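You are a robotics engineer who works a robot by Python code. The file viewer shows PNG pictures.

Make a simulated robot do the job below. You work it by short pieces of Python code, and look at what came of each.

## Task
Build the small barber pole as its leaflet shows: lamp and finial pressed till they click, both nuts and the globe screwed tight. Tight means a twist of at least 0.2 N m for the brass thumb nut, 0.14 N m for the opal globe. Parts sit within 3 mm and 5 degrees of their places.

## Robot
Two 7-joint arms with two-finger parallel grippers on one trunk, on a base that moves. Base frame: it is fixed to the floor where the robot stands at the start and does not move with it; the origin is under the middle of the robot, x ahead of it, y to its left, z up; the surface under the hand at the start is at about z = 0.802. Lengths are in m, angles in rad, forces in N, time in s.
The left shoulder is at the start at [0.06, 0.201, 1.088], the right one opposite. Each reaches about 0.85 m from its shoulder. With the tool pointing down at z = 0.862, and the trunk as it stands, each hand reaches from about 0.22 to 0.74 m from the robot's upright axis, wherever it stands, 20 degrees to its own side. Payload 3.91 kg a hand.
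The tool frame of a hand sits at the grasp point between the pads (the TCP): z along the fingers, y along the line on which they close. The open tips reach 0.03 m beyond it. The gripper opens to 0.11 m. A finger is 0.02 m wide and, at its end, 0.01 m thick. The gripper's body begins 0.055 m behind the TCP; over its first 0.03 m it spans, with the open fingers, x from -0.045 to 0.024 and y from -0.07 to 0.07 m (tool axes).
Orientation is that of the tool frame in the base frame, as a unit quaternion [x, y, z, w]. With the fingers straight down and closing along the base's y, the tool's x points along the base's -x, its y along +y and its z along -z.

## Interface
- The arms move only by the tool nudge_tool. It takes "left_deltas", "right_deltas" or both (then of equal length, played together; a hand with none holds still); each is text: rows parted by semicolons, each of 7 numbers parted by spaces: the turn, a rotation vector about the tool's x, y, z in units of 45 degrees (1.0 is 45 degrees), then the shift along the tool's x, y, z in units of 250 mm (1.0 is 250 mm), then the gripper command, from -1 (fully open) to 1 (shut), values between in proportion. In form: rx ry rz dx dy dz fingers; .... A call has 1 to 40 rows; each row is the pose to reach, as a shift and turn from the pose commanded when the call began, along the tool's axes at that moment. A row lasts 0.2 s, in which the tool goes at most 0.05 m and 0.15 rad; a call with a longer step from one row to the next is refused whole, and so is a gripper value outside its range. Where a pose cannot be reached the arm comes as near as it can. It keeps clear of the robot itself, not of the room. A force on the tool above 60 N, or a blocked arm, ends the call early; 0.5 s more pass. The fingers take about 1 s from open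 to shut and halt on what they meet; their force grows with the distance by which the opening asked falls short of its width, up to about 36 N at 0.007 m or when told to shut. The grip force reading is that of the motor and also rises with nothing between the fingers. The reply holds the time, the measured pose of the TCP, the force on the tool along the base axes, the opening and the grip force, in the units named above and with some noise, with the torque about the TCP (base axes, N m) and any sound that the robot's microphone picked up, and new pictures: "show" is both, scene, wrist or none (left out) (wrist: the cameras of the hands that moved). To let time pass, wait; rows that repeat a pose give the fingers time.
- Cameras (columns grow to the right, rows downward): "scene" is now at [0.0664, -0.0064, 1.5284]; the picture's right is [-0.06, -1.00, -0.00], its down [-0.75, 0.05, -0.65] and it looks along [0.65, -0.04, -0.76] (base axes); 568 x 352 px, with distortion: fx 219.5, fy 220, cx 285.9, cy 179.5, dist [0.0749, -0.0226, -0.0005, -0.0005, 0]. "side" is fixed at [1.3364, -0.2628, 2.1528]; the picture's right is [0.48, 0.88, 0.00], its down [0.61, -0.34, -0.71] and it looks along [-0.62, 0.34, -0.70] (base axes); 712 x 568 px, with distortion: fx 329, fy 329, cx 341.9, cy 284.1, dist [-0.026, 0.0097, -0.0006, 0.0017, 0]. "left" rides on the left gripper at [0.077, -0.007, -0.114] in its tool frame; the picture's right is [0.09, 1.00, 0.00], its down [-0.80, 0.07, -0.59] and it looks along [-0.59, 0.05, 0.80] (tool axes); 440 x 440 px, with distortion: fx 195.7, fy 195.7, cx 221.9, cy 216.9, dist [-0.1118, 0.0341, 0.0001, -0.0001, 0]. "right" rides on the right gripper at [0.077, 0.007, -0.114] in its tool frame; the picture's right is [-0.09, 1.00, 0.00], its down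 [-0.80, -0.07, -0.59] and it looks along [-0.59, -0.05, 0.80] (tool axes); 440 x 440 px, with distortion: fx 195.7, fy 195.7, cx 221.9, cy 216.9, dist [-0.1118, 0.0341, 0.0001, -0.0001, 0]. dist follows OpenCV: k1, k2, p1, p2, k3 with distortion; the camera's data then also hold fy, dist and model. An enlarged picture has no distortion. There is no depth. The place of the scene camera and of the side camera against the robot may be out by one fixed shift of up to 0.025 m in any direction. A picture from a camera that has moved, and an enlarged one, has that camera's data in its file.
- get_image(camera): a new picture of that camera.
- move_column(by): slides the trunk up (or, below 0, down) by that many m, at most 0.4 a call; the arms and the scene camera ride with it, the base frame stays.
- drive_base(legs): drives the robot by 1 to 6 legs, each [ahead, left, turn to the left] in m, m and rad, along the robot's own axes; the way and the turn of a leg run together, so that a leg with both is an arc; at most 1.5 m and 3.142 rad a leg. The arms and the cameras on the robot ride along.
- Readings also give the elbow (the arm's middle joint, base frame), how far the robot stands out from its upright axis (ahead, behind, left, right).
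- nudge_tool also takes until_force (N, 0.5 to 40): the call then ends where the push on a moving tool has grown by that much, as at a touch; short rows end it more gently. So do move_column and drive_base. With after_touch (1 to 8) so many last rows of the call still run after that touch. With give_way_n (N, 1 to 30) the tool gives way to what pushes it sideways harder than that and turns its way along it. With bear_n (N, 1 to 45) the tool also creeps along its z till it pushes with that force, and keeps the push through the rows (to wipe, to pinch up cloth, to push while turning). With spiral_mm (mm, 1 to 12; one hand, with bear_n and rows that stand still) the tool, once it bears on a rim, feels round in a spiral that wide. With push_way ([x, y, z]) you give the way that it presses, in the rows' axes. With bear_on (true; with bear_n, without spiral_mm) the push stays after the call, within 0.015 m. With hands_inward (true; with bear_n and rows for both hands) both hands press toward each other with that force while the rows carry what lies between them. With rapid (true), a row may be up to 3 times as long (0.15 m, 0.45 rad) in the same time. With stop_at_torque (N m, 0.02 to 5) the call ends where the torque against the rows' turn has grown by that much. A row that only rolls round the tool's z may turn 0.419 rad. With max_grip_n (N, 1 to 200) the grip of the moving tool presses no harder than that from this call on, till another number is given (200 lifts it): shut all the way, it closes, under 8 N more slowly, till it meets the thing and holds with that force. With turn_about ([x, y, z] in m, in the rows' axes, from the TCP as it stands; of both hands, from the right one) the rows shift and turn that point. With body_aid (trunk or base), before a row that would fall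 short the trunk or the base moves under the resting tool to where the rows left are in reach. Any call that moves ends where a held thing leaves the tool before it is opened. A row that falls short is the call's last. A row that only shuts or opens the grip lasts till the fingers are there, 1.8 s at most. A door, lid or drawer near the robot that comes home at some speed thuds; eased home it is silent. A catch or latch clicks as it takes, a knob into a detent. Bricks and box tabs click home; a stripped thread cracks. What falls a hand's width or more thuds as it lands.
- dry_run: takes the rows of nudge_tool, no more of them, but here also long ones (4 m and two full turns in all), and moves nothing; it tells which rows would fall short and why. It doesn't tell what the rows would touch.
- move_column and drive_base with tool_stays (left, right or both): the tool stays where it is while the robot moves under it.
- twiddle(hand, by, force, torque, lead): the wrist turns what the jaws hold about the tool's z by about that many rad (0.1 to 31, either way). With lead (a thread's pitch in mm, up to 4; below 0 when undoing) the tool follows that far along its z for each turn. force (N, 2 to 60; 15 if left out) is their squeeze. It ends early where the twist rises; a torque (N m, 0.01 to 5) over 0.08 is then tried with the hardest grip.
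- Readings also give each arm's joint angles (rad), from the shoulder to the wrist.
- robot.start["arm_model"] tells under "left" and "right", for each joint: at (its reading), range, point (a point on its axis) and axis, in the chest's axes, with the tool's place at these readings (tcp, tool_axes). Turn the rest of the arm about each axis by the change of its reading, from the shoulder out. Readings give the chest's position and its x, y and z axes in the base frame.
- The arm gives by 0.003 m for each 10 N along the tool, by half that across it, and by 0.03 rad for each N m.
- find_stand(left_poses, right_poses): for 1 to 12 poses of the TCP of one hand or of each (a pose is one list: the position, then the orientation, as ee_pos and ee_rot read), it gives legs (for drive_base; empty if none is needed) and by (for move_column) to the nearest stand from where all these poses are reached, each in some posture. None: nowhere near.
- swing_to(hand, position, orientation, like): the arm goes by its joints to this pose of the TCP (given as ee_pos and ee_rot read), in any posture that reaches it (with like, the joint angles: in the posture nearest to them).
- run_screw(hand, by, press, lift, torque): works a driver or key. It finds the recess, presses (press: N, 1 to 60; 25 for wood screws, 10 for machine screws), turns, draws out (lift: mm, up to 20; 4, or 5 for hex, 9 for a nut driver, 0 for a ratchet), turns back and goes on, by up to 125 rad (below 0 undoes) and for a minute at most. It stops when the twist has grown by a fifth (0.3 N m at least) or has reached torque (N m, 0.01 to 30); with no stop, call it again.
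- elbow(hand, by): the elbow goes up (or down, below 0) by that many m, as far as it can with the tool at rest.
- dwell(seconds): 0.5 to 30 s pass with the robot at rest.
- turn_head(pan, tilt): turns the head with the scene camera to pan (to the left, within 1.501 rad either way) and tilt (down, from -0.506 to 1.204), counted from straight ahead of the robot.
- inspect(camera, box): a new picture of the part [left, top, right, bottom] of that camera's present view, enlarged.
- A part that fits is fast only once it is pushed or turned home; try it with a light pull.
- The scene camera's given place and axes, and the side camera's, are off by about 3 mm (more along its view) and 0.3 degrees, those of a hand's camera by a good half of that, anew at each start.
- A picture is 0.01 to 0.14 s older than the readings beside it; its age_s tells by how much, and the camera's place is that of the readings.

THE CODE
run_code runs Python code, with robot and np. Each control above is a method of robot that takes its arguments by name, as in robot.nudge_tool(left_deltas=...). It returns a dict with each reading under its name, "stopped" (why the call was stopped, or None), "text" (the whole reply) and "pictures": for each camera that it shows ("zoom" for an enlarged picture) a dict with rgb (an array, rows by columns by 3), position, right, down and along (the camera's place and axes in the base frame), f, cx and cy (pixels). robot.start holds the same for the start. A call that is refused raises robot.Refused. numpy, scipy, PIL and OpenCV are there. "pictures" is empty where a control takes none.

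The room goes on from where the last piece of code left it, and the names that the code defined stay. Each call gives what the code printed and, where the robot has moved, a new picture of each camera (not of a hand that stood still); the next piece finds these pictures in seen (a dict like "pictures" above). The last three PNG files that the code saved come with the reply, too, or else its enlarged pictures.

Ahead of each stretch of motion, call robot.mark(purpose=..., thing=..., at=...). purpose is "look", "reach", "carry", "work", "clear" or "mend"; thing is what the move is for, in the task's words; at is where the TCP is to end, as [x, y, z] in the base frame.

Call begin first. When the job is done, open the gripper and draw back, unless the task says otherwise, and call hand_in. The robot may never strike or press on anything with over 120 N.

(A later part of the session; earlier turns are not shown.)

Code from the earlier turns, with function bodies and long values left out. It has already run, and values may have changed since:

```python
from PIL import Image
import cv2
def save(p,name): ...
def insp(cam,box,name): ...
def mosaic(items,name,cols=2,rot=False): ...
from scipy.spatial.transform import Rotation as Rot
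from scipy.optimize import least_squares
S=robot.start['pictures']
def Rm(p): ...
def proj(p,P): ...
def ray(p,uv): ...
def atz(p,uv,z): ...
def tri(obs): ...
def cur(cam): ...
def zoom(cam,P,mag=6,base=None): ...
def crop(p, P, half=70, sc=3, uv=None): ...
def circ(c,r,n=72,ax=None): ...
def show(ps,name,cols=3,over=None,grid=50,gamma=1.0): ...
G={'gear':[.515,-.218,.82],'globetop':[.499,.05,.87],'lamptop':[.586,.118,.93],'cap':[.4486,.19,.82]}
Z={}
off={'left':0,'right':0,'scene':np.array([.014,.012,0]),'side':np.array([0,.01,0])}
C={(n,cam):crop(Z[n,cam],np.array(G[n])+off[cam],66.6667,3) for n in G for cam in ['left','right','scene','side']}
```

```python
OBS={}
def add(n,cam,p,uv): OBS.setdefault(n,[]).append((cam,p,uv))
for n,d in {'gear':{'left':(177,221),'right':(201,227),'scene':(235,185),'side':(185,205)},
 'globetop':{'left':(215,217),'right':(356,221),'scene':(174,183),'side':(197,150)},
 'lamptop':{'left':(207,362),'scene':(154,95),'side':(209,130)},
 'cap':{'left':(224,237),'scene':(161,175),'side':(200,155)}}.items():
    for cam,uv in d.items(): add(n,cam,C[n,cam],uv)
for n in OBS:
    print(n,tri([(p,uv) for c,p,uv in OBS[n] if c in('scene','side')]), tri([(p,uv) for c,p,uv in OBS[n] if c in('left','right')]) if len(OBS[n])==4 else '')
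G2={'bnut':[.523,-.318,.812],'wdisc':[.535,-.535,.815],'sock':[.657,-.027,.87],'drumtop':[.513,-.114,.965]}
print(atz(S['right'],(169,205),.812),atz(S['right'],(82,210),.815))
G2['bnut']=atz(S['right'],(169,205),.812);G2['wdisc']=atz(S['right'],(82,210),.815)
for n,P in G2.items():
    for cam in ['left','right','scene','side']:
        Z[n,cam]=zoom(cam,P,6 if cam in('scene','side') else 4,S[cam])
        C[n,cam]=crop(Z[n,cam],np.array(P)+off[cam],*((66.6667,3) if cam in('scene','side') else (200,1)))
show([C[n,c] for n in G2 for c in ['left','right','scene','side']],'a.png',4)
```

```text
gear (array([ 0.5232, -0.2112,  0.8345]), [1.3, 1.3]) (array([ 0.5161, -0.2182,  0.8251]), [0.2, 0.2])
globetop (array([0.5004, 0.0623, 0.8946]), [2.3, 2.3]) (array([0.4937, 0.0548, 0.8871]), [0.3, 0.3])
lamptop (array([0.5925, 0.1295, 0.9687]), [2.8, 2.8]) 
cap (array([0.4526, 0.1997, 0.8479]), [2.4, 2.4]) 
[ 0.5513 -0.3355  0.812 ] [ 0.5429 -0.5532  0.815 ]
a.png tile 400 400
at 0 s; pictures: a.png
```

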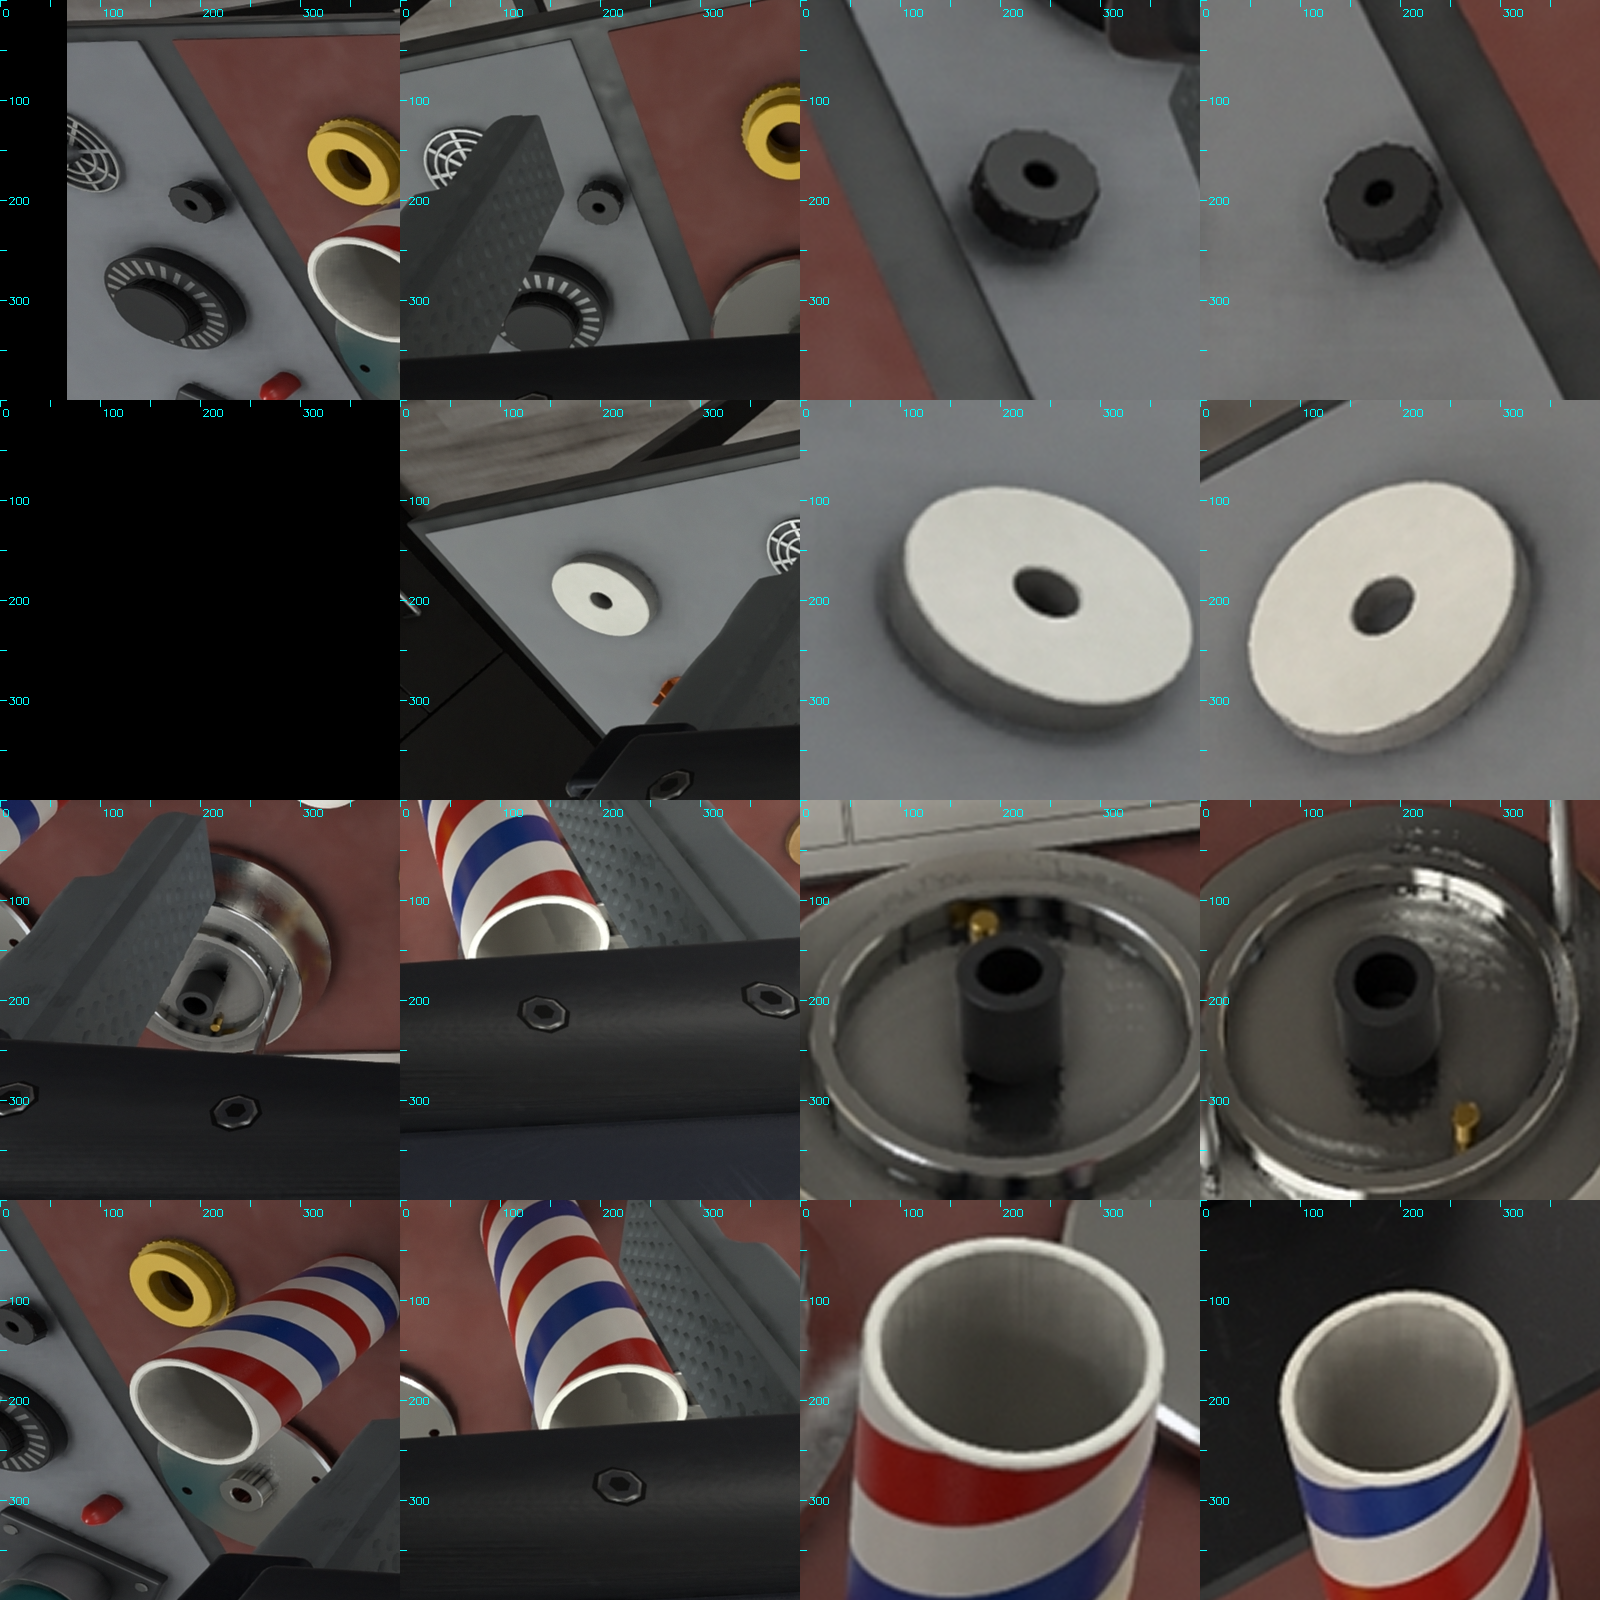

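```python
for n,d in {'bnut':{'left':(190.5,204.5),'right':(198.5,207.5),'scene':(239,174),'side':(179,191)},
 'wdisc':{'right':(200.5,200),'scene':(247,191.5),'side':(183,205)},
 'sock':{'left':(194,205),'scene':(209,170),'side':(186,179)},
 'drumtop':{'left':(194.5,210),'scene':(213,153),'side':(196,188)}}.items():
    for cam,uv in d.items(): add(n,cam,C[n,cam],uv)
CAL={c:np.zeros(6) for c in ['scene','side','left','right']}
def corr(p,cam=None,x=None):
    # correction: rotation and shift in the camera's own axes (hand cams) / base axes shift (fixed cams)
    cam=cam or p['cam']; x=CAL[cam] if x is None else x
    raw=p.get('raw') or {k:np.array(p[k],float) for k in('position','right','down','along')}
    q=dict(p); q['raw']=raw; q['cam']=cam
    R=Rm(raw); R2=Rot.from_rotvec(x[3:]).as_matrix()@R
    q['position']=raw['position']+(x[:3] if cam in('scene','side') else R.T@x[:3])
    q['right'],q['down'],q['along']=R2
    return q
def BA(verbose=True):
    names=list(OBS); cams=list(CAL)
    X0=[tri([(corr(p,c),uv) for c,p,uv in OBS[n]])[0] for n in names]
    def res(v):
        cal=dict(zip(cams,v[:24].reshape(4,6))); X=v[24:].reshape(-1,3); r=[]
        for n,P in zip(names,X):
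            for c,p,uv in OBS[n]:
                q=corr(p,c,cal[c]); d=np.linalg.norm(P-q['position'])
                r+=list((proj(q,P)[0]-uv)/q['f']*d/0.0004)
        for c in('left','right'): r+=list(cal[c][:3]/.0015)+list(cal[c][3:]/.003)
        for c in('scene','side'): r+=list(cal[c][:3]/.015)+list(cal[c][3:]/.005)
        r+=list((cal['scene'][:3]-cal['side'][:3])/.005)
        return np.array(r)
    s=least_squares(res,np.r_[np.concatenate([CAL[c] for c in cams]),np.ravel(X0)])
    for c,x in zip(cams,s.x[:24].reshape(4,6)): CAL[c]=x; print(c,x)
    out=dict(zip(names,s.x[24:].reshape(-1,3)))
    if verbose:
        for n in names: print(n,tri([(corr(p,c),uv) for c,p,uv in OBS[n]]))
    return out
PT=BA()
def zc(cam,P,mag=6,half=None,sc=None,base=None):
    b=corr(base or cur(cam),cam)
    p=corr(zoom(cam,P,mag,b),cam)
    return crop(p,P,half,sc or 200/half) if half else p
print(tri([(corr(S['scene'],'scene'),(263,134)),(corr(S['side'],'side'),(319,342))]))
print(tri([(corr(S['scene'],'scene'),(293,131)),(corr(S['side'],'side'),(301,353.5))]))
```

```text
scene [-0.0053 -0.0086 -0.015  -0.0017 -0.0023 -0.0033]
side [-0.007  -0.0072 -0.0106 -0.0008 -0.0006 -0.0001]
left [ 0.0003  0.0006 -0.0012 -0.0028 -0.0006  0.001 ]
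right [-0.0001 -0.0003  0.0011 -0.0002  0.0011  0.0006]
gear (array([ 0.5155, -0.2186,  0.8251]), [0.2, 0.0, 0.2, 0.2])
globetop (array([0.4936, 0.0542, 0.8855]), [0.5, 0.1, 0.2, 0.3])
lamptop (array([0.5855, 0.1206, 0.9589]), [0.1, 0.1, 0.1])
cap (array([0.4466, 0.1907, 0.8394]), [0.1, 0.2, 0.2])
bnut (array([ 0.55  , -0.334 ,  0.8214]), [0.1, 0.1, 0.2, 0.2])
wdisc (array([ 0.5415, -0.5505,  0.8171]), [0.0, 0.0, 0.0])
sock (array([ 0.6536, -0.0276,  0.8797]), [0.4, 0.4, 0.2])
drumtop (array([ 0.514 , -0.1121,  0.9735]), [0.5, 0.4, 0.2])
(array([0.6253, 0.0171, 1.0846]), [1.5, 1.5])
(array([ 0.6384, -0.0721,  1.0829]), [5.0, 5.0])
at 0 s; pictures: none, as the robot has not moved
```

```python
G3={'rodL':[.65,.02,1.06],'rodR':[.65,-.08,1.06],'plate':[.662,-.22,.815],'nut1':[.685,.135,.81],'nut2':[.873,.395,.81],'fin':[.70,-.35,.815]}
for n,P in G3.items():
    for cam in ['left','scene','side']:
        C[n,cam]=zc(cam if not(n=='nut2' and cam=='left') else 'right',P,6,200 if n=='plate' else 100)
show([C[n,c] for n in list(G3)[:3] for c in ['left','scene','side']],'a.png',3)
show([C[n,c] for n in list(G3)[3:] for c in ['left','scene','side']],'b.png',3)
gl=[zc('scene',[.875,-.31,.9],4),zc('side',[.875,-.31,.9],6),zc('scene',[.6536,-.0276,.93],3.5),zc('side',[.6536,-.0276,.93],6)]
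show(gl,'c.png',2)
```

```text
a.png tile 400 400
b.png tile 400 400
c.png tile 712 571
at 0 s; pictures: a.png, b.png, c.png
```

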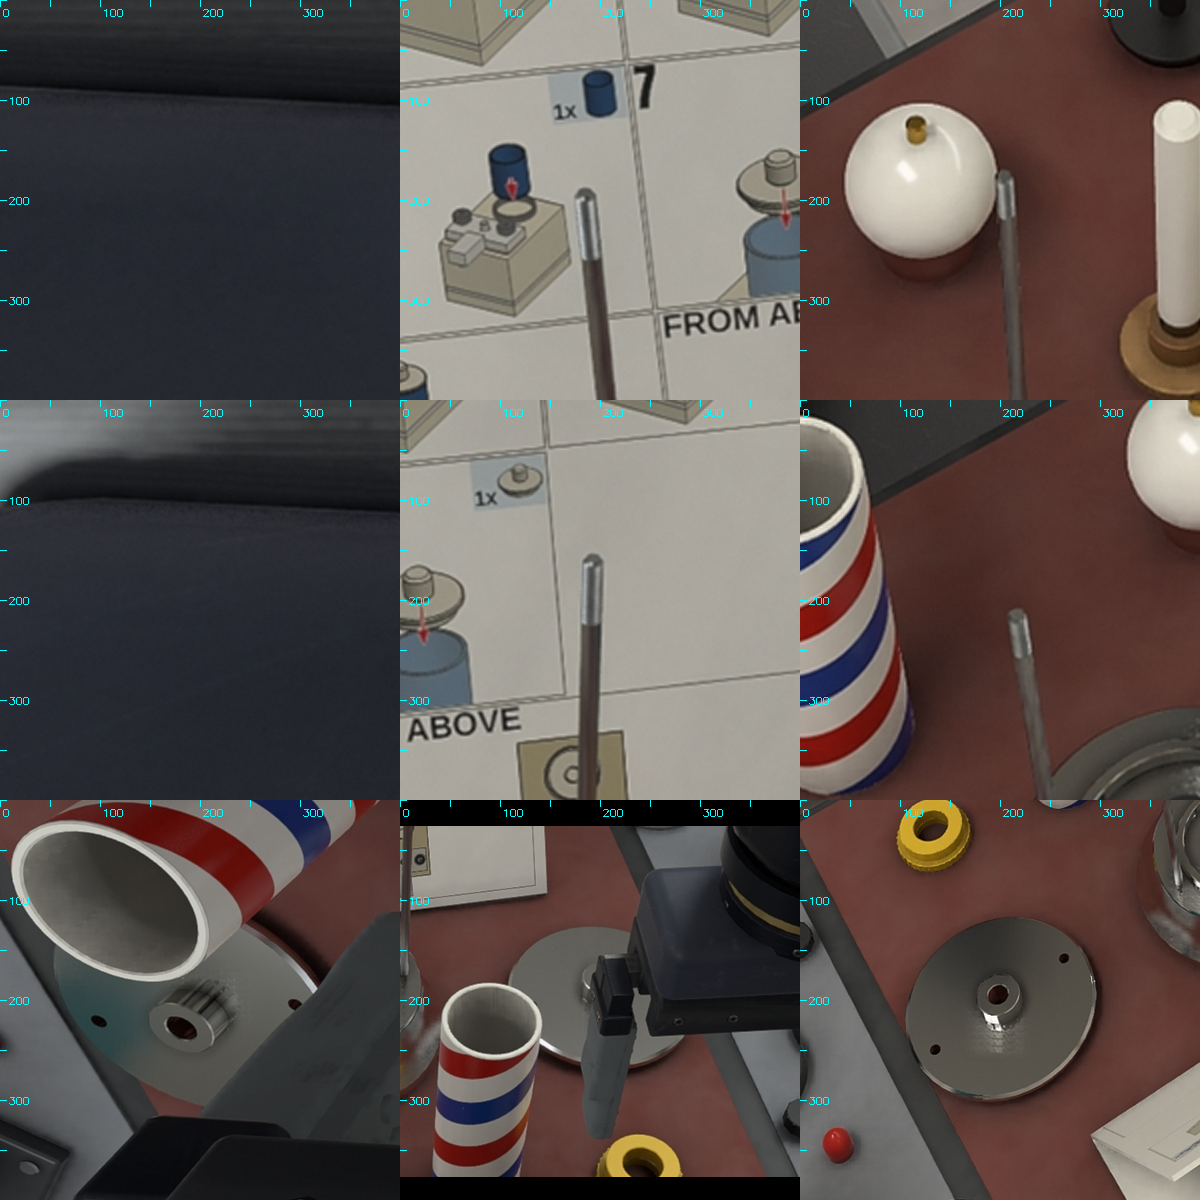

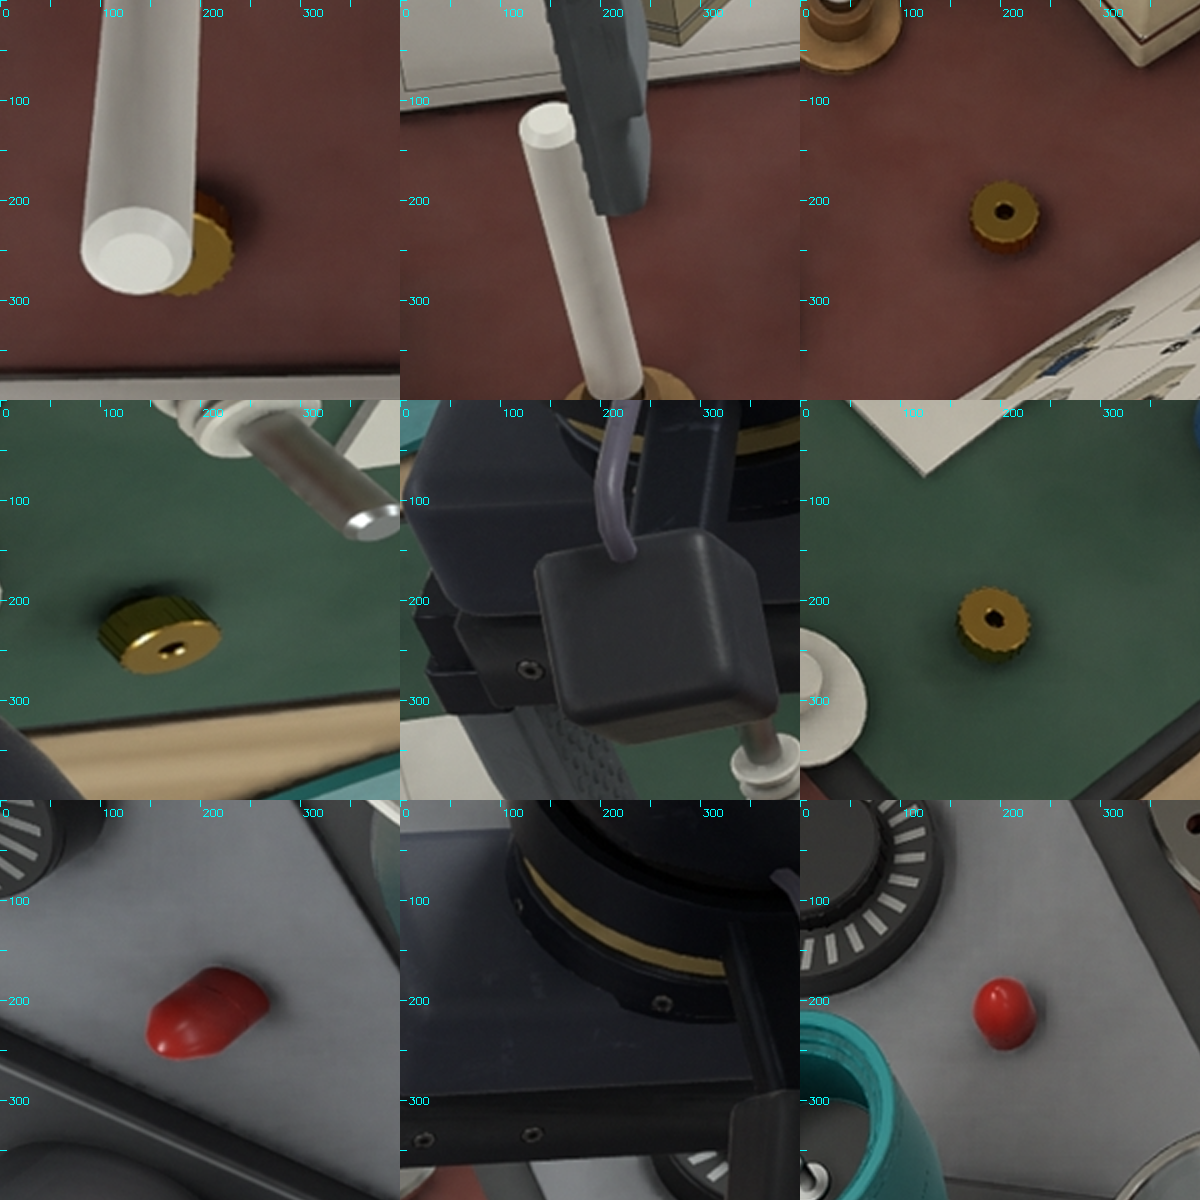

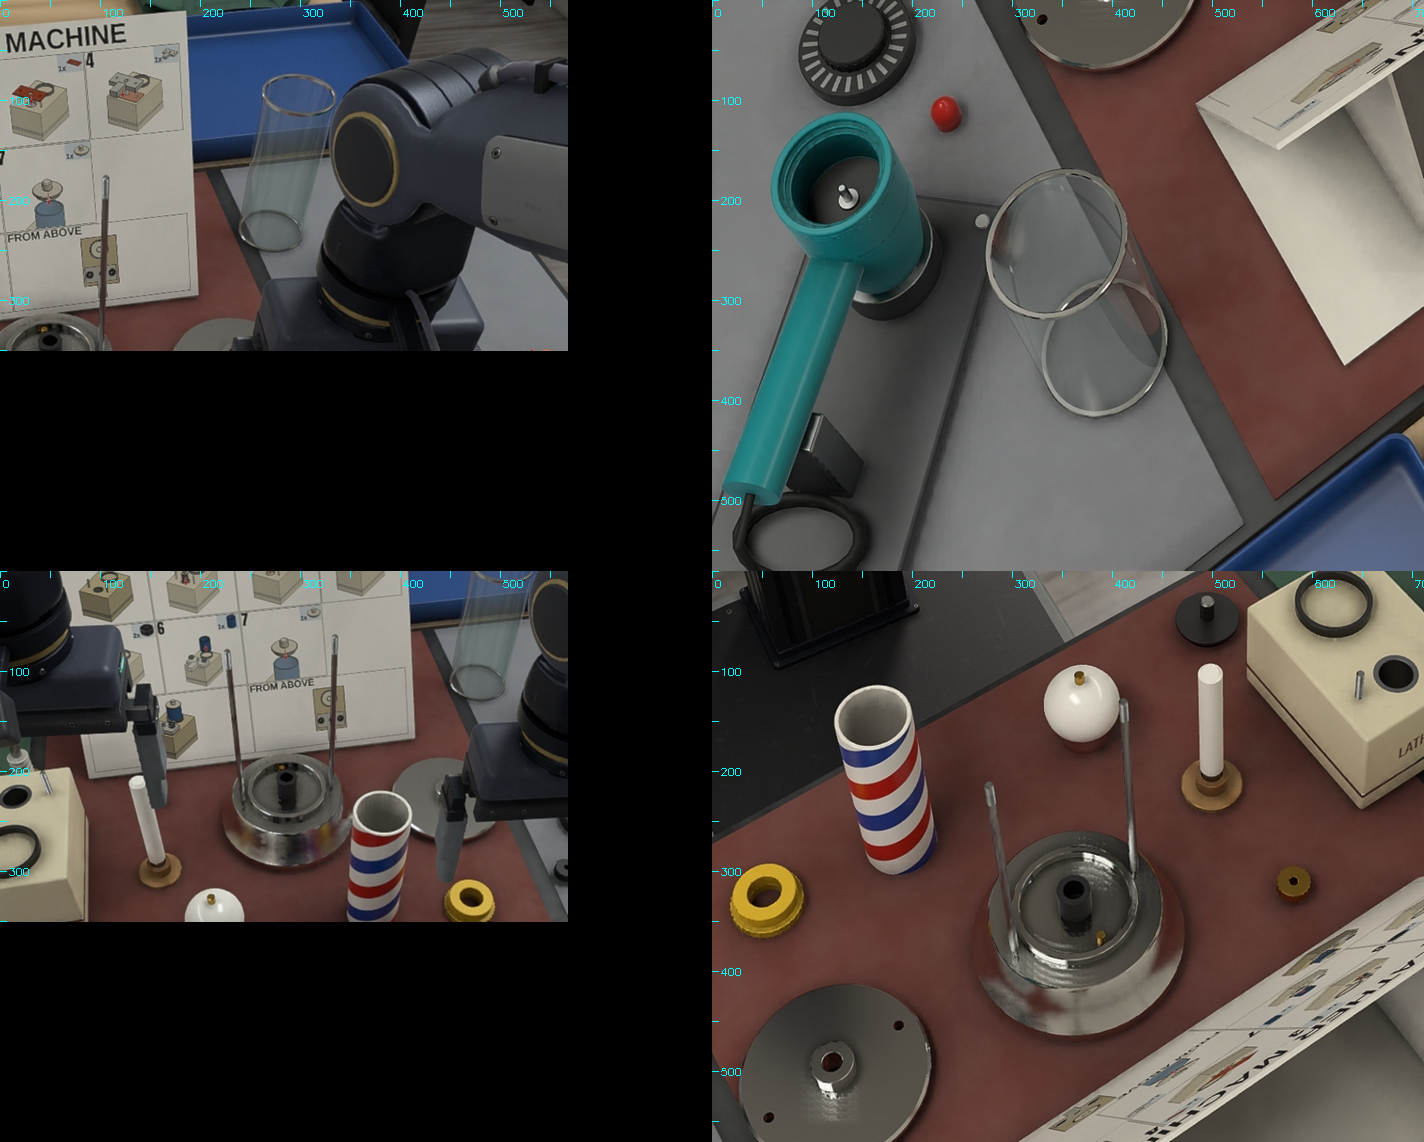

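```python
add('rodL','scene',C['rodL','scene'],(184.5,192)); add('rodL','side',C['rodL','side'],(204.5,175))
add('rodR','scene',C['rodR','scene'],(193,159)); add('rodR','side',C['rodR','side'],(217,214))
add('plate','left',C['plate','left'],(181,226)); add('plate','side',C['plate','side'],(198,194.5))
add('phR','left',C['plate','left'],(98.5,221)); add('phR','side',C['plate','side'],(135,250))
add('phL','left',C['plate','left'],(295,204)); add('phL','side',C['plate','side'],(264,158.5))
add('nut2','right',C['nut2','left'],(172,248)); add('nut2','side',C['nut2','side'],(194,218))
add('gtop','scene',gl[0],(299,94)); add('gtop','side',gl[1],(344.5,243.5))
add('gbot','scene',gl[0],(270.5,230)); add('gbot','side',gl[1],(392,348))
PT=BA()
print('rod sep',np.linalg.norm(PT['rodL']-PT['rodR']),(PT['rodL']+PT['rodR'])/2,'holes',np.linalg.norm(PT['phL']-PT['phR']),(PT['phL']+PT['phR'])/2)
print('nut1',atz(C['nut1','side'],(204,211),PT['nut2'][2]))
def zon(p,uv,xy):
    # height where the ray passes nearest to the vertical line at xy
    o,d=ray(p,uv); t=np.dot(np.array(xy[:2])-o[:2],d[:2])/np.dot(d[:2],d[:2]); X=o+t*d
    return round(X[2],4),round(float(np.cross(d[:2]/np.linalg.norm(d[:2]),X[:2]-np.array(xy[:2]))),4)
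print('thread start',zon(C['rodL','scene'],(191,256),PT['rodL']),zon(C['rodR','scene'],(191,220),PT['rodR']))
print('fin top',tri([(C['fin','left'],(153,243)),(C['fin','side'],(202,187))]))
Sc=corr(S['scene'],'scene');Sd=corr(S['side'],'side');Sl=corr(S['left'],'left');Sr=corr(S['right'],'right')
for n,a,b in [('leaf TR',(313.5,89),(301,439.5)),('leaf BR',(315.5,161),(290.5,432)),('dryer',None,None)]:
    if a: print(n,tri([(Sc,a),(Sd,b)]))
z1=zc('side',[.8,.1,.9],3); z2=zc('scene',[.8,.1,.9],2); z3=zc('side',[.75,.4,.9],3)
show([z1,z2,z3],'a.png',2)
```

```text
scene [-0.0052 -0.0086 -0.0149 -0.0015 -0.0022 -0.0029]
side [-0.007  -0.008  -0.0109 -0.001  -0.0012 -0.0003]
left [ 0.0004  0.0006 -0.0012 -0.0029 -0.0006  0.0012]
right [-0.0001 -0.0003  0.0011  0.0001  0.001   0.0009]
gear (array([ 0.5156, -0.2186,  0.8252]), [0.2, 0.1, 0.2, 0.2])
globetop (array([0.4937, 0.0542, 0.8854]), [0.5, 0.2, 0.2, 0.4])
lamptop (array([0.5856, 0.1206, 0.9588]), [0.1, 0.2, 0.2])
cap (array([0.4467, 0.1907, 0.8392]), [0.1, 0.2, 0.2])
bnut (array([ 0.5501, -0.334 ,  0.8215]), [0.1, 0.1, 0.2, 0.2])
wdisc (array([ 0.5415, -0.5504,  0.8173]), [0.0, 0.0, 0.0])
sock (array([ 0.6536, -0.0276,  0.8797]), [0.4, 0.3, 0.1])
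drumtop (array([ 0.5141, -0.1121,  0.9735]), [0.5, 0.5, 0.2])
rodL (array([0.6459, 0.0239, 1.066 ]), [0.1, 0.1])
rodR (array([ 0.6611, -0.0789,  1.0658]), [0.0, 0.0])
plate (array([ 0.6664, -0.2208,  0.832 ]), [0.1, 0.1])
phR (array([ 0.6765, -0.2721,  0.8193]), [0.1, 0.1])
phL (array([ 0.6574, -0.1698,  0.8188]), [0.1, 0.1])
nut2 (array([0.8812, 0.3831, 0.8198]), [0.0, 0.0])
gtop (array([ 0.887 , -0.307 ,  0.9937]), [0.0, 0.0])
gbot (array([ 0.8874, -0.3073,  0.807 ]), [0.0, 0.0])
rod sep 0.10392944116686666 [ 0.6534 -0.0274  1.066 ] holes 0.10402638354279087 [ 0.6669 -0.2209  0.8192]
nut1 [0.6942 0.1312 0.8198]
thread start (np.float64(1.044), -0.0002) (np.float64(1.0447), -0.0001)
fin top (array([ 0.7024, -0.3487,  0.832 ]), [1.8, 1.8])
leaf TR (array([ 0.9247, -0.1907,  1.0694]), [4.1, 4.1])
leaf BR (array([ 0.7774, -0.2005,  0.8055]), [0.5, 0.5])
a.png tile 712 571
at 0 s; pictures: a.png
```

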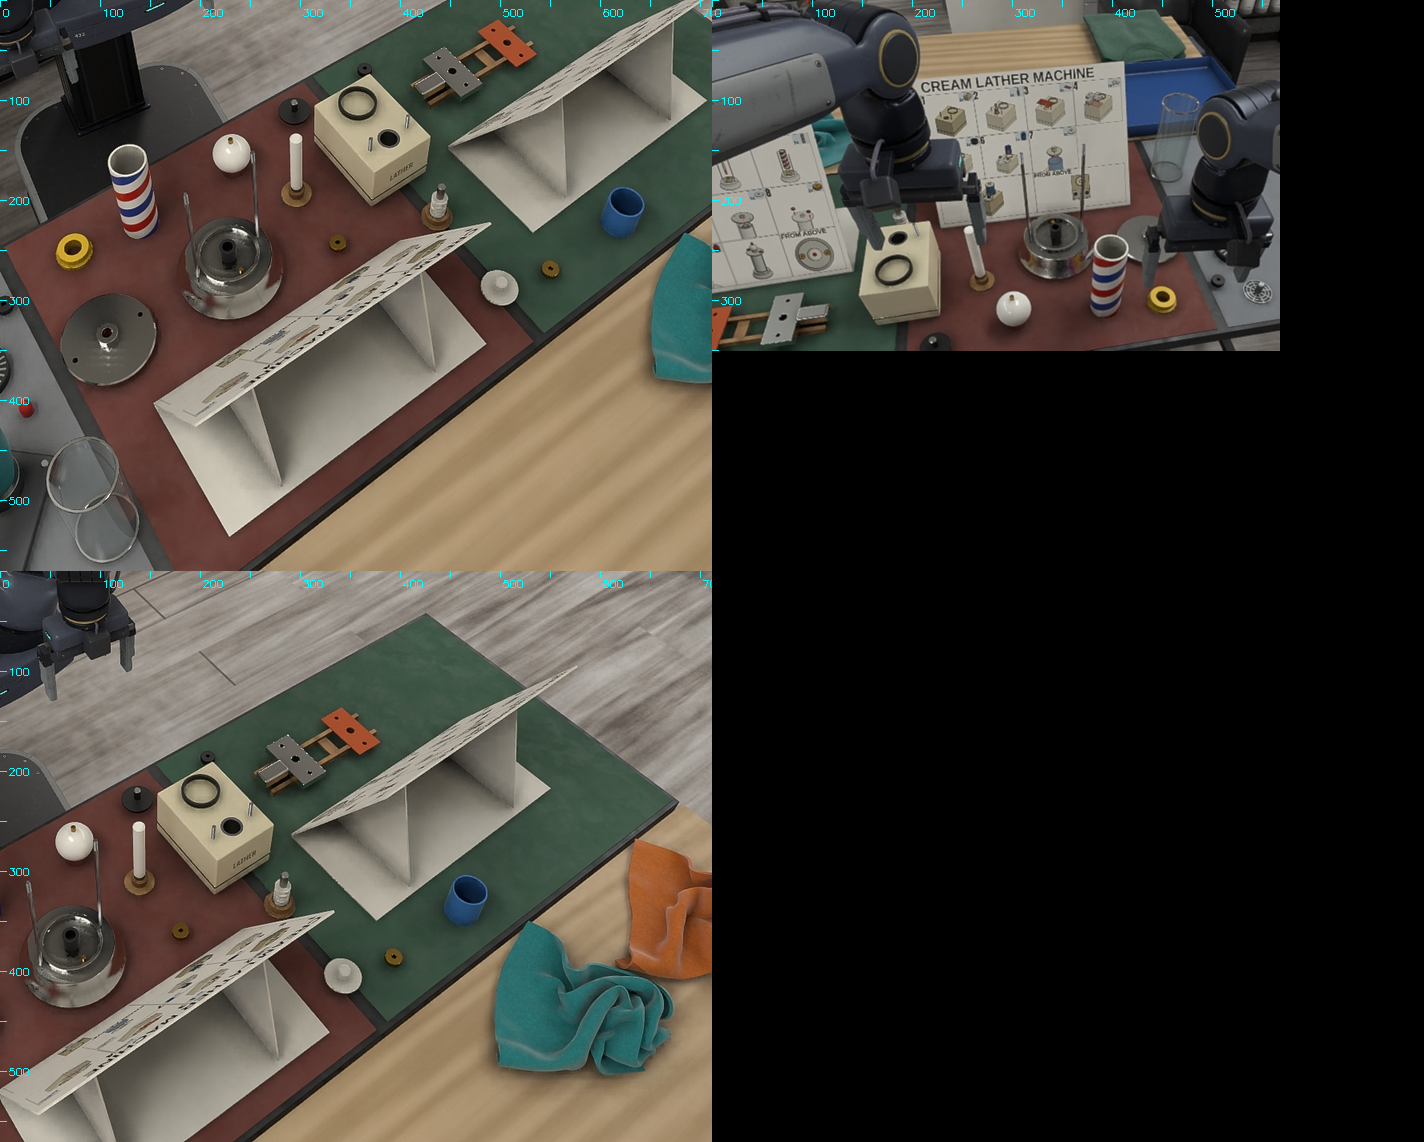

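```python
import warnings; warnings.filterwarnings('ignore')
def rad(p,uvs,c):
    return [round(float(np.linalg.norm(atz(p,uv,c[2])[:2]-c[:2])),4) for uv in uvs]
for k in C:
    if 'raw' not in C[k]: C[k]=corr(C[k],k[1])
    else: C[k]=corr(C[k])
g=PT['gear']
print('gear hole',rad(C['gear','right'],[(91,227),(312,227),(201,128),(201,324)],g),'top',rad(C['gear','right'],[(201,43),(201,397)],g))
print('gear teeth',zon(C['gear','scene'],(96,235),g),zon(C['gear','scene'],(357,240),g))
d=PT['drumtop']; print('drum',rad(C['drumtop','scene'],[(62,153),(365,153),(80,153),(348,153)],d))
s=PT['sock']; print('sock',rad(C['sock','scene'],[(175,170),(243,170),(156,170),(262,170)],s))
print('lamp',zon(C['lamptop','side'],(171,137),PT['lamptop']),zon(C['lamptop','side'],(246,137),PT['lamptop']))
print('globe',zon(C['globetop','side'],(90,233),PT['globetop']),zon(C['globetop','side'],(319,233),PT['globetop']), 'pin',zon(C['globetop','side'],(182,165),PT['globetop']),zon(C['globetop','side'],(213,165),PT['globetop']),'neck',zon(C['globetop','side'],(284,330),PT['globetop']))
print('cap',zon(C['cap','side'],(105,206),PT['cap']),zon(C['cap','side'],(295,206),PT['cap']),'pin',zon(C['cap','side'],(178,157),PT['cap']),zon(C['cap','side'],(222,157),PT['cap']))
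gl=[corr(p) for p in gl]; z1,z2,z3=[corr(p) for p in (z1,z2,z3)]
print('glass',rad(gl[1],[(274,250),(415,228),(355,168),(335,319)],PT['gtop']))
print('plate',rad(C['plate','side'],[(107,220),(295,195),(210,117)],(PT['phL']+PT['phR'])/2),'boss',rad(C['plate','left'],[(149,220),(214,232),(166,223),(197,229)],PT['plate']))
for n,a,b in [('L1 TR',(411,62),(196,426)),('L1 BR',(418,203),(154,404)),('L1 BL',(229,227),None),('L2 BR',(141,271),(449,147))]:
    print(n,tri([(z2,a),(z1,b)]) if b else atz(z2,a,.805))
zt=tri([(z2,(411,62)),(z1,(196,426))])[0][2]
print('L1 TL',atz(z1,(490,223),zt),'L1 base rear',atz(z1,(486,343),.805),atz(z1,(230,535),.805))
print('L2 TR',atz(z3,(385,227),zt),'TL',atz(z3,(576,95),zt),'base rear',atz(z3,(377,349),.805),atz(z3,(550,217),.805))
print('cup',atz(z3,(464,337),.805),'lid',atz(z3,(343,406),.81),'valve',atz(z3,(279,334),.805))
print('box bottom',atz(z3,(214,323),.805),atz(z3,(270,283),.805),atz(z3,(158,262),.805), 'box top',tri([(z2,(181.5,271)),(z3,(200,220))]))
print('table edge',atz(Sc,(447,213),.802),atz(Sc,(200,254),.802),atz(Sc,(20,282),.802))
print('legs',atz(Sc,(372,273),0),atz(Sc,(122,325),0))
print('dryer base',atz(gl[1],(172,260),.815)); db=atz(gl[1],(172,260),.815); print(zon(gl[1],(120,173),db))
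```

```text
gear hole [0.0129, 0.0129, 0.0128, 0.013] top [0.0234, 0.0231]
gear teeth (np.float64(0.7946), 0.0253) (np.float64(0.8204), -0.0271)
drum [0.0273, 0.0272, 0.0241, 0.0242]
sock [0.0075, 0.0075, 0.0117, 0.0117]
lamp (np.float64(0.956), 0.0094) (np.float64(0.9556), -0.0088)
globe (np.float64(0.8553), 0.0301) (np.float64(0.8438), -0.0294) pin (np.float64(0.8794), 0.0046) (np.float64(0.8779), -0.0034) neck (np.float64(0.8), -0.0183)
cap (np.float64(0.8179), 0.0264) (np.float64(0.8164), -0.0265) pin (np.float64(0.8387), 0.0059) (np.float64(0.8384), -0.0063)
glass [0.0387, 0.0391, 0.0402, 0.0382]
plate [0.0645, 0.0657, 0.0642] boss [0.0147, 0.0153, 0.0069, 0.0074]
L1 TR (array([ 0.9277, -0.1833,  1.0677]), [0.0, 0.0])
L1 BR (array([ 0.7792, -0.2002,  0.8117]), [0.4, 0.4])
L1 BL [0.7399 0.2183 0.805 ]
L2 BR (array([0.6287, 0.3788, 0.808 ]), [1.4, 1.4])
L1 TL [0.8819 0.2336 1.0677] L1 base rear [0.9227 0.2392 0.805 ] [ 0.9669 -0.1782  0.805 ]
L2 TR [0.7758 0.3984 1.0677] TL [0.718  0.8154 1.0677] base rear [0.8169 0.4063 0.805 ] [0.7593 0.822  0.805 ]
cup [0.8649 0.5363 0.805 ] lid [0.8683 0.3028 0.81  ] valve [0.7236 0.2901 0.805 ]
box bottom [0.6589 0.2125 0.805 ] [0.6398 0.3297 0.805 ] [0.5176 0.1916 0.805 ] box top (array([0.543 , 0.2524, 0.9082]), [0.3, 0.3])
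table edge [ 0.4742 -0.638   0.802 ] [0.3753 0.2454 0.802 ] [0.3345 0.746  0.802 ]
legs [ 0.524  -0.6131  0.    ] [0.3557 0.8887 0.    ]
dryer base [ 0.7743 -0.4126  0.815 ]
(np.float64(0.9605), -0.0022)
at 0 s; pictures: none, as the robot has not moved
```

```python
r1=zc('side',[.05,0,.9],3); r2=zc('side',[.40,-.2,1.2],5); r3=zc('side',[.43,.126,1.28],5); r4=zc('scene',[.40,-.2,1.18],2)
show([r1,r2,r3,r4],'a.png',2,gamma=.6,over=[np.array([[x,y,z] for x in(0,.1,.2) for y in (-.2,0,.2) for z in np.arange(.8,.95,.003)])])
D=[0,1,0,0]
print(robot.find_stand(left_poses=[[.881,.383,.836]+D,[.4467,.19,.85]+D,[.6535,-.0275,1.2]+D],right_poses=[[.887,-.307,.98]+D,[.887,-.307,1.1]+D,[.6535,-.0275,1.27]+D,[.5156,-.2186,.84]+D]))
print(robot.find_stand(right_poses=[[.887,-.307,.98]+D,[.6535,-.0275,1.27]+D,[.5156,-.2186,.84]+D]))
print(atz(Sc,(280,309),.93),atz(Sc,(280,309),.88),atz(Sl,(195,53),.3),atz(Sr,(270,56),.3))
```

```text
a.png tile 712 571
{'stopped': None, 'text': 'legs: None\nby: None', 'legs': None, 'by': None, 'pictures': {}}
{'stopped': None, 'text': 'legs: [[0.225, 0.075, 0.0], [0.0, 0.0, 0.262]]\nby: 0.0', 'legs': [[0.225, 0.075, 0.0], [0.0, 0.0, 0.262]], 'by': 0.0, 'pictures': {}}
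[ 0.1755 -0.0092  0.93  ] [ 0.1853 -0.0086  0.88  ] [0.2647 0.0077 0.3   ] [ 0.2575 -0.0117  0.3   ]
at 0 s; pictures: scene, side, a.png
```

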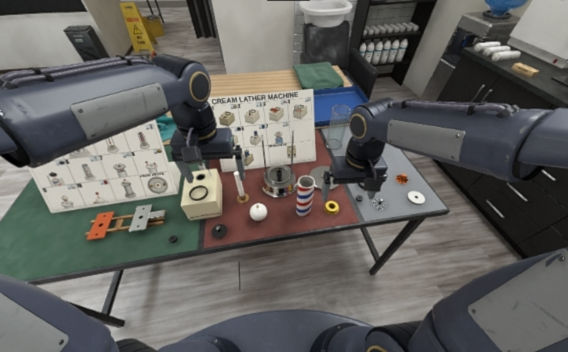

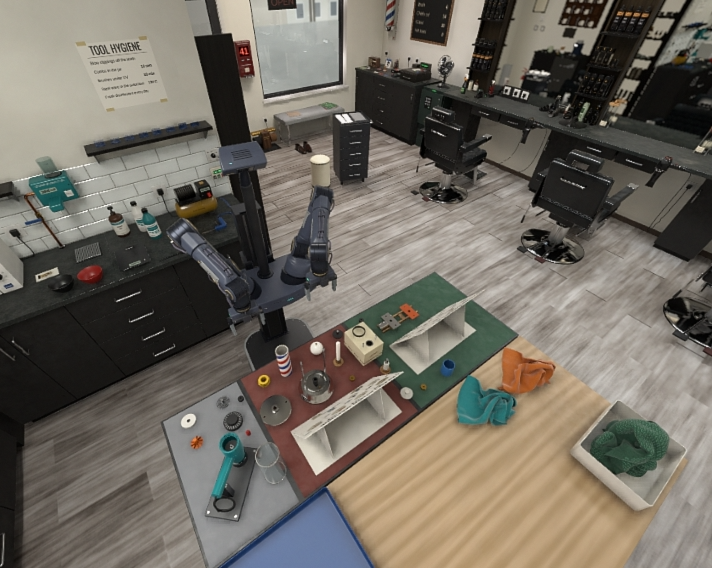

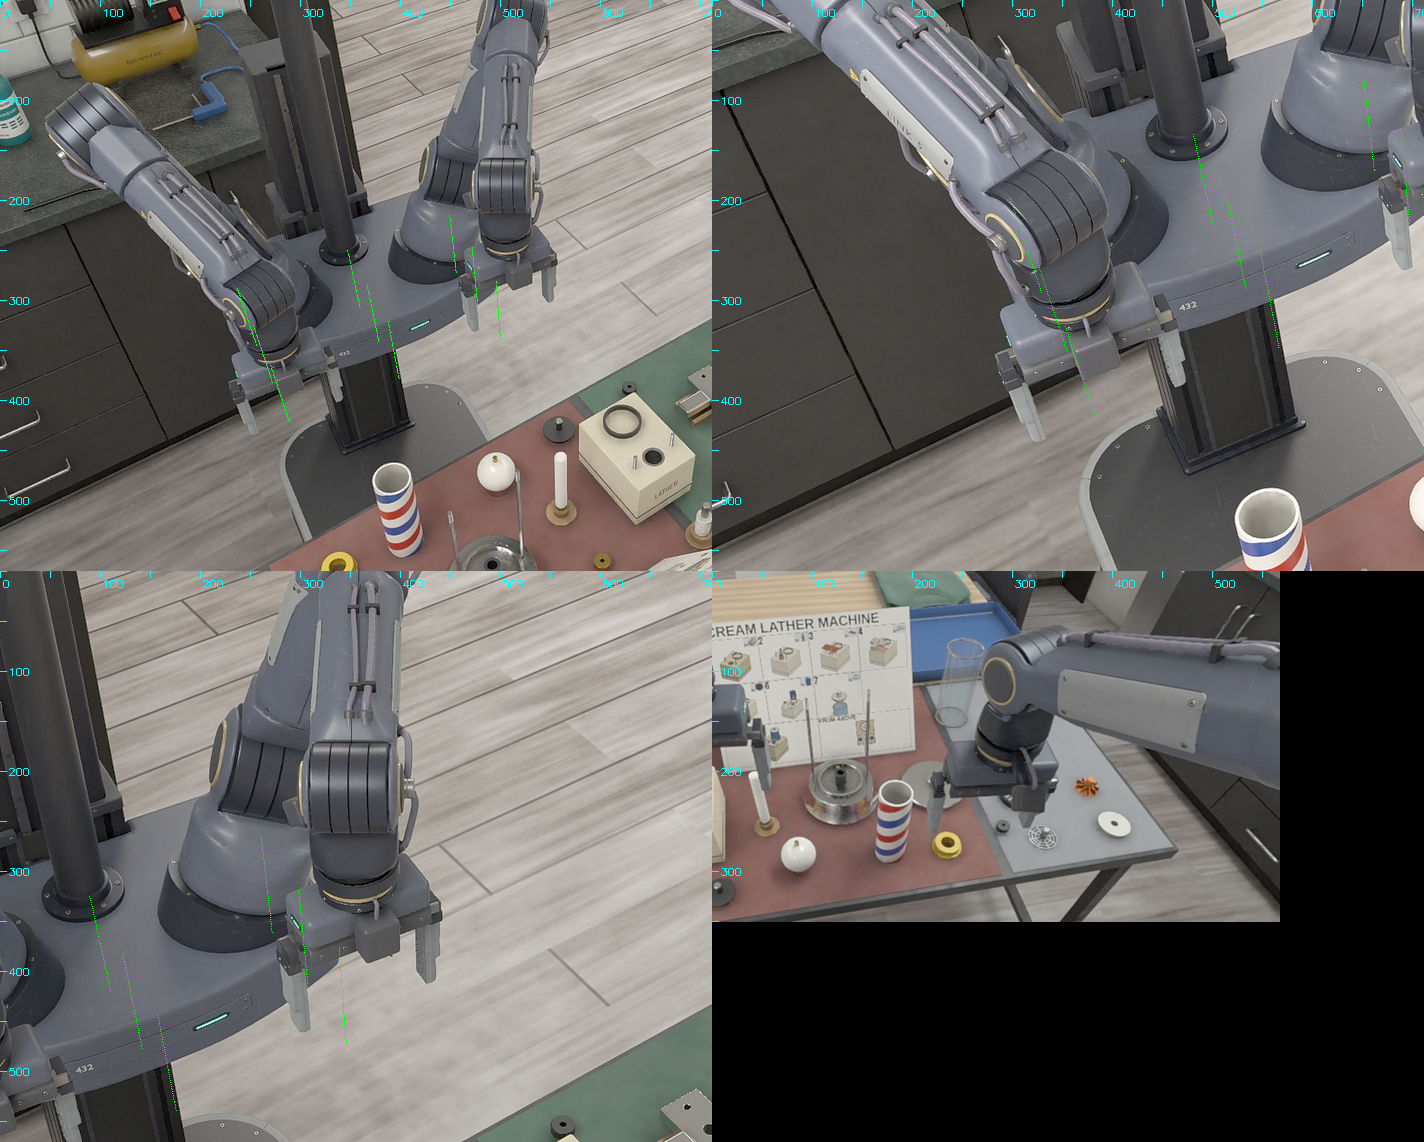

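```python
def boxpts(x0,x1,y0,y1,z0,z1,st=.002):
    P=[]
    for a in np.arange(x0,x1+1e-9,st): P+=[[a,y,z] for y in(y0,y1) for z in(z0,z1)]
    for a in np.arange(y0,y1+1e-9,st): P+=[[x,a,z] for x in(x0,x1) for z in(z0,z1)]
    for a in np.arange(z0,z1+1e-9,st): P+=[[x,y,a] for x in(x0,x1) for y in(y0,y1)]
    return np.array(P)
ST=robot.start
def pose(h,r=None):
    r=r or ST
    return np.array(r[h+'_ee_pos'],float),Rot.from_quat(r[h+'_ee_rot'])
def handpts(h,st=.002):
    s=1 if h=='right' else -1
    Rc=np.array([[-.09*s,1,0],[-.8,-.07*s,-.59],[-.59,-.05*s,.8]])
    return np.r_[boxpts(-.024,.024,-.07,.07,-.075,-.055,st),boxpts(-.032,.032,-.065,.065,-.115,-.08,st),boxpts(-.045,-.02,-.018,.018,-.10,-.07,st),
      boxpts(-.021,.021,-.021,.021,-.025,0,st)@Rc+[.077,.007*s,-.114],circ([0,0,-.135],.04),circ([0,.045,-.205],.04,ax=[0,1,0]),circ([0,-.045,-.205],.04,ax=[0,1,0])]
HP=np.r_[pose('left')[1].apply(handpts('left'))+pose('left')[0],pose('right')[1].apply(handpts('right'))+pose('right')[0]]
ps=[zc('side',[.40,-.2,1.16],6,170,2),zc('side',[.43,.126,1.23],6,170,2),zc('scene',[.39,-.2,1.17],4,170,2),zc('scene',[.41,.126,1.24],3.5,170,2)]
show(ps,'a.png',2,over=[HP],gamma=.6)
```

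```text
a.png tile 680 680
at 0 s; pictures: a.png
```

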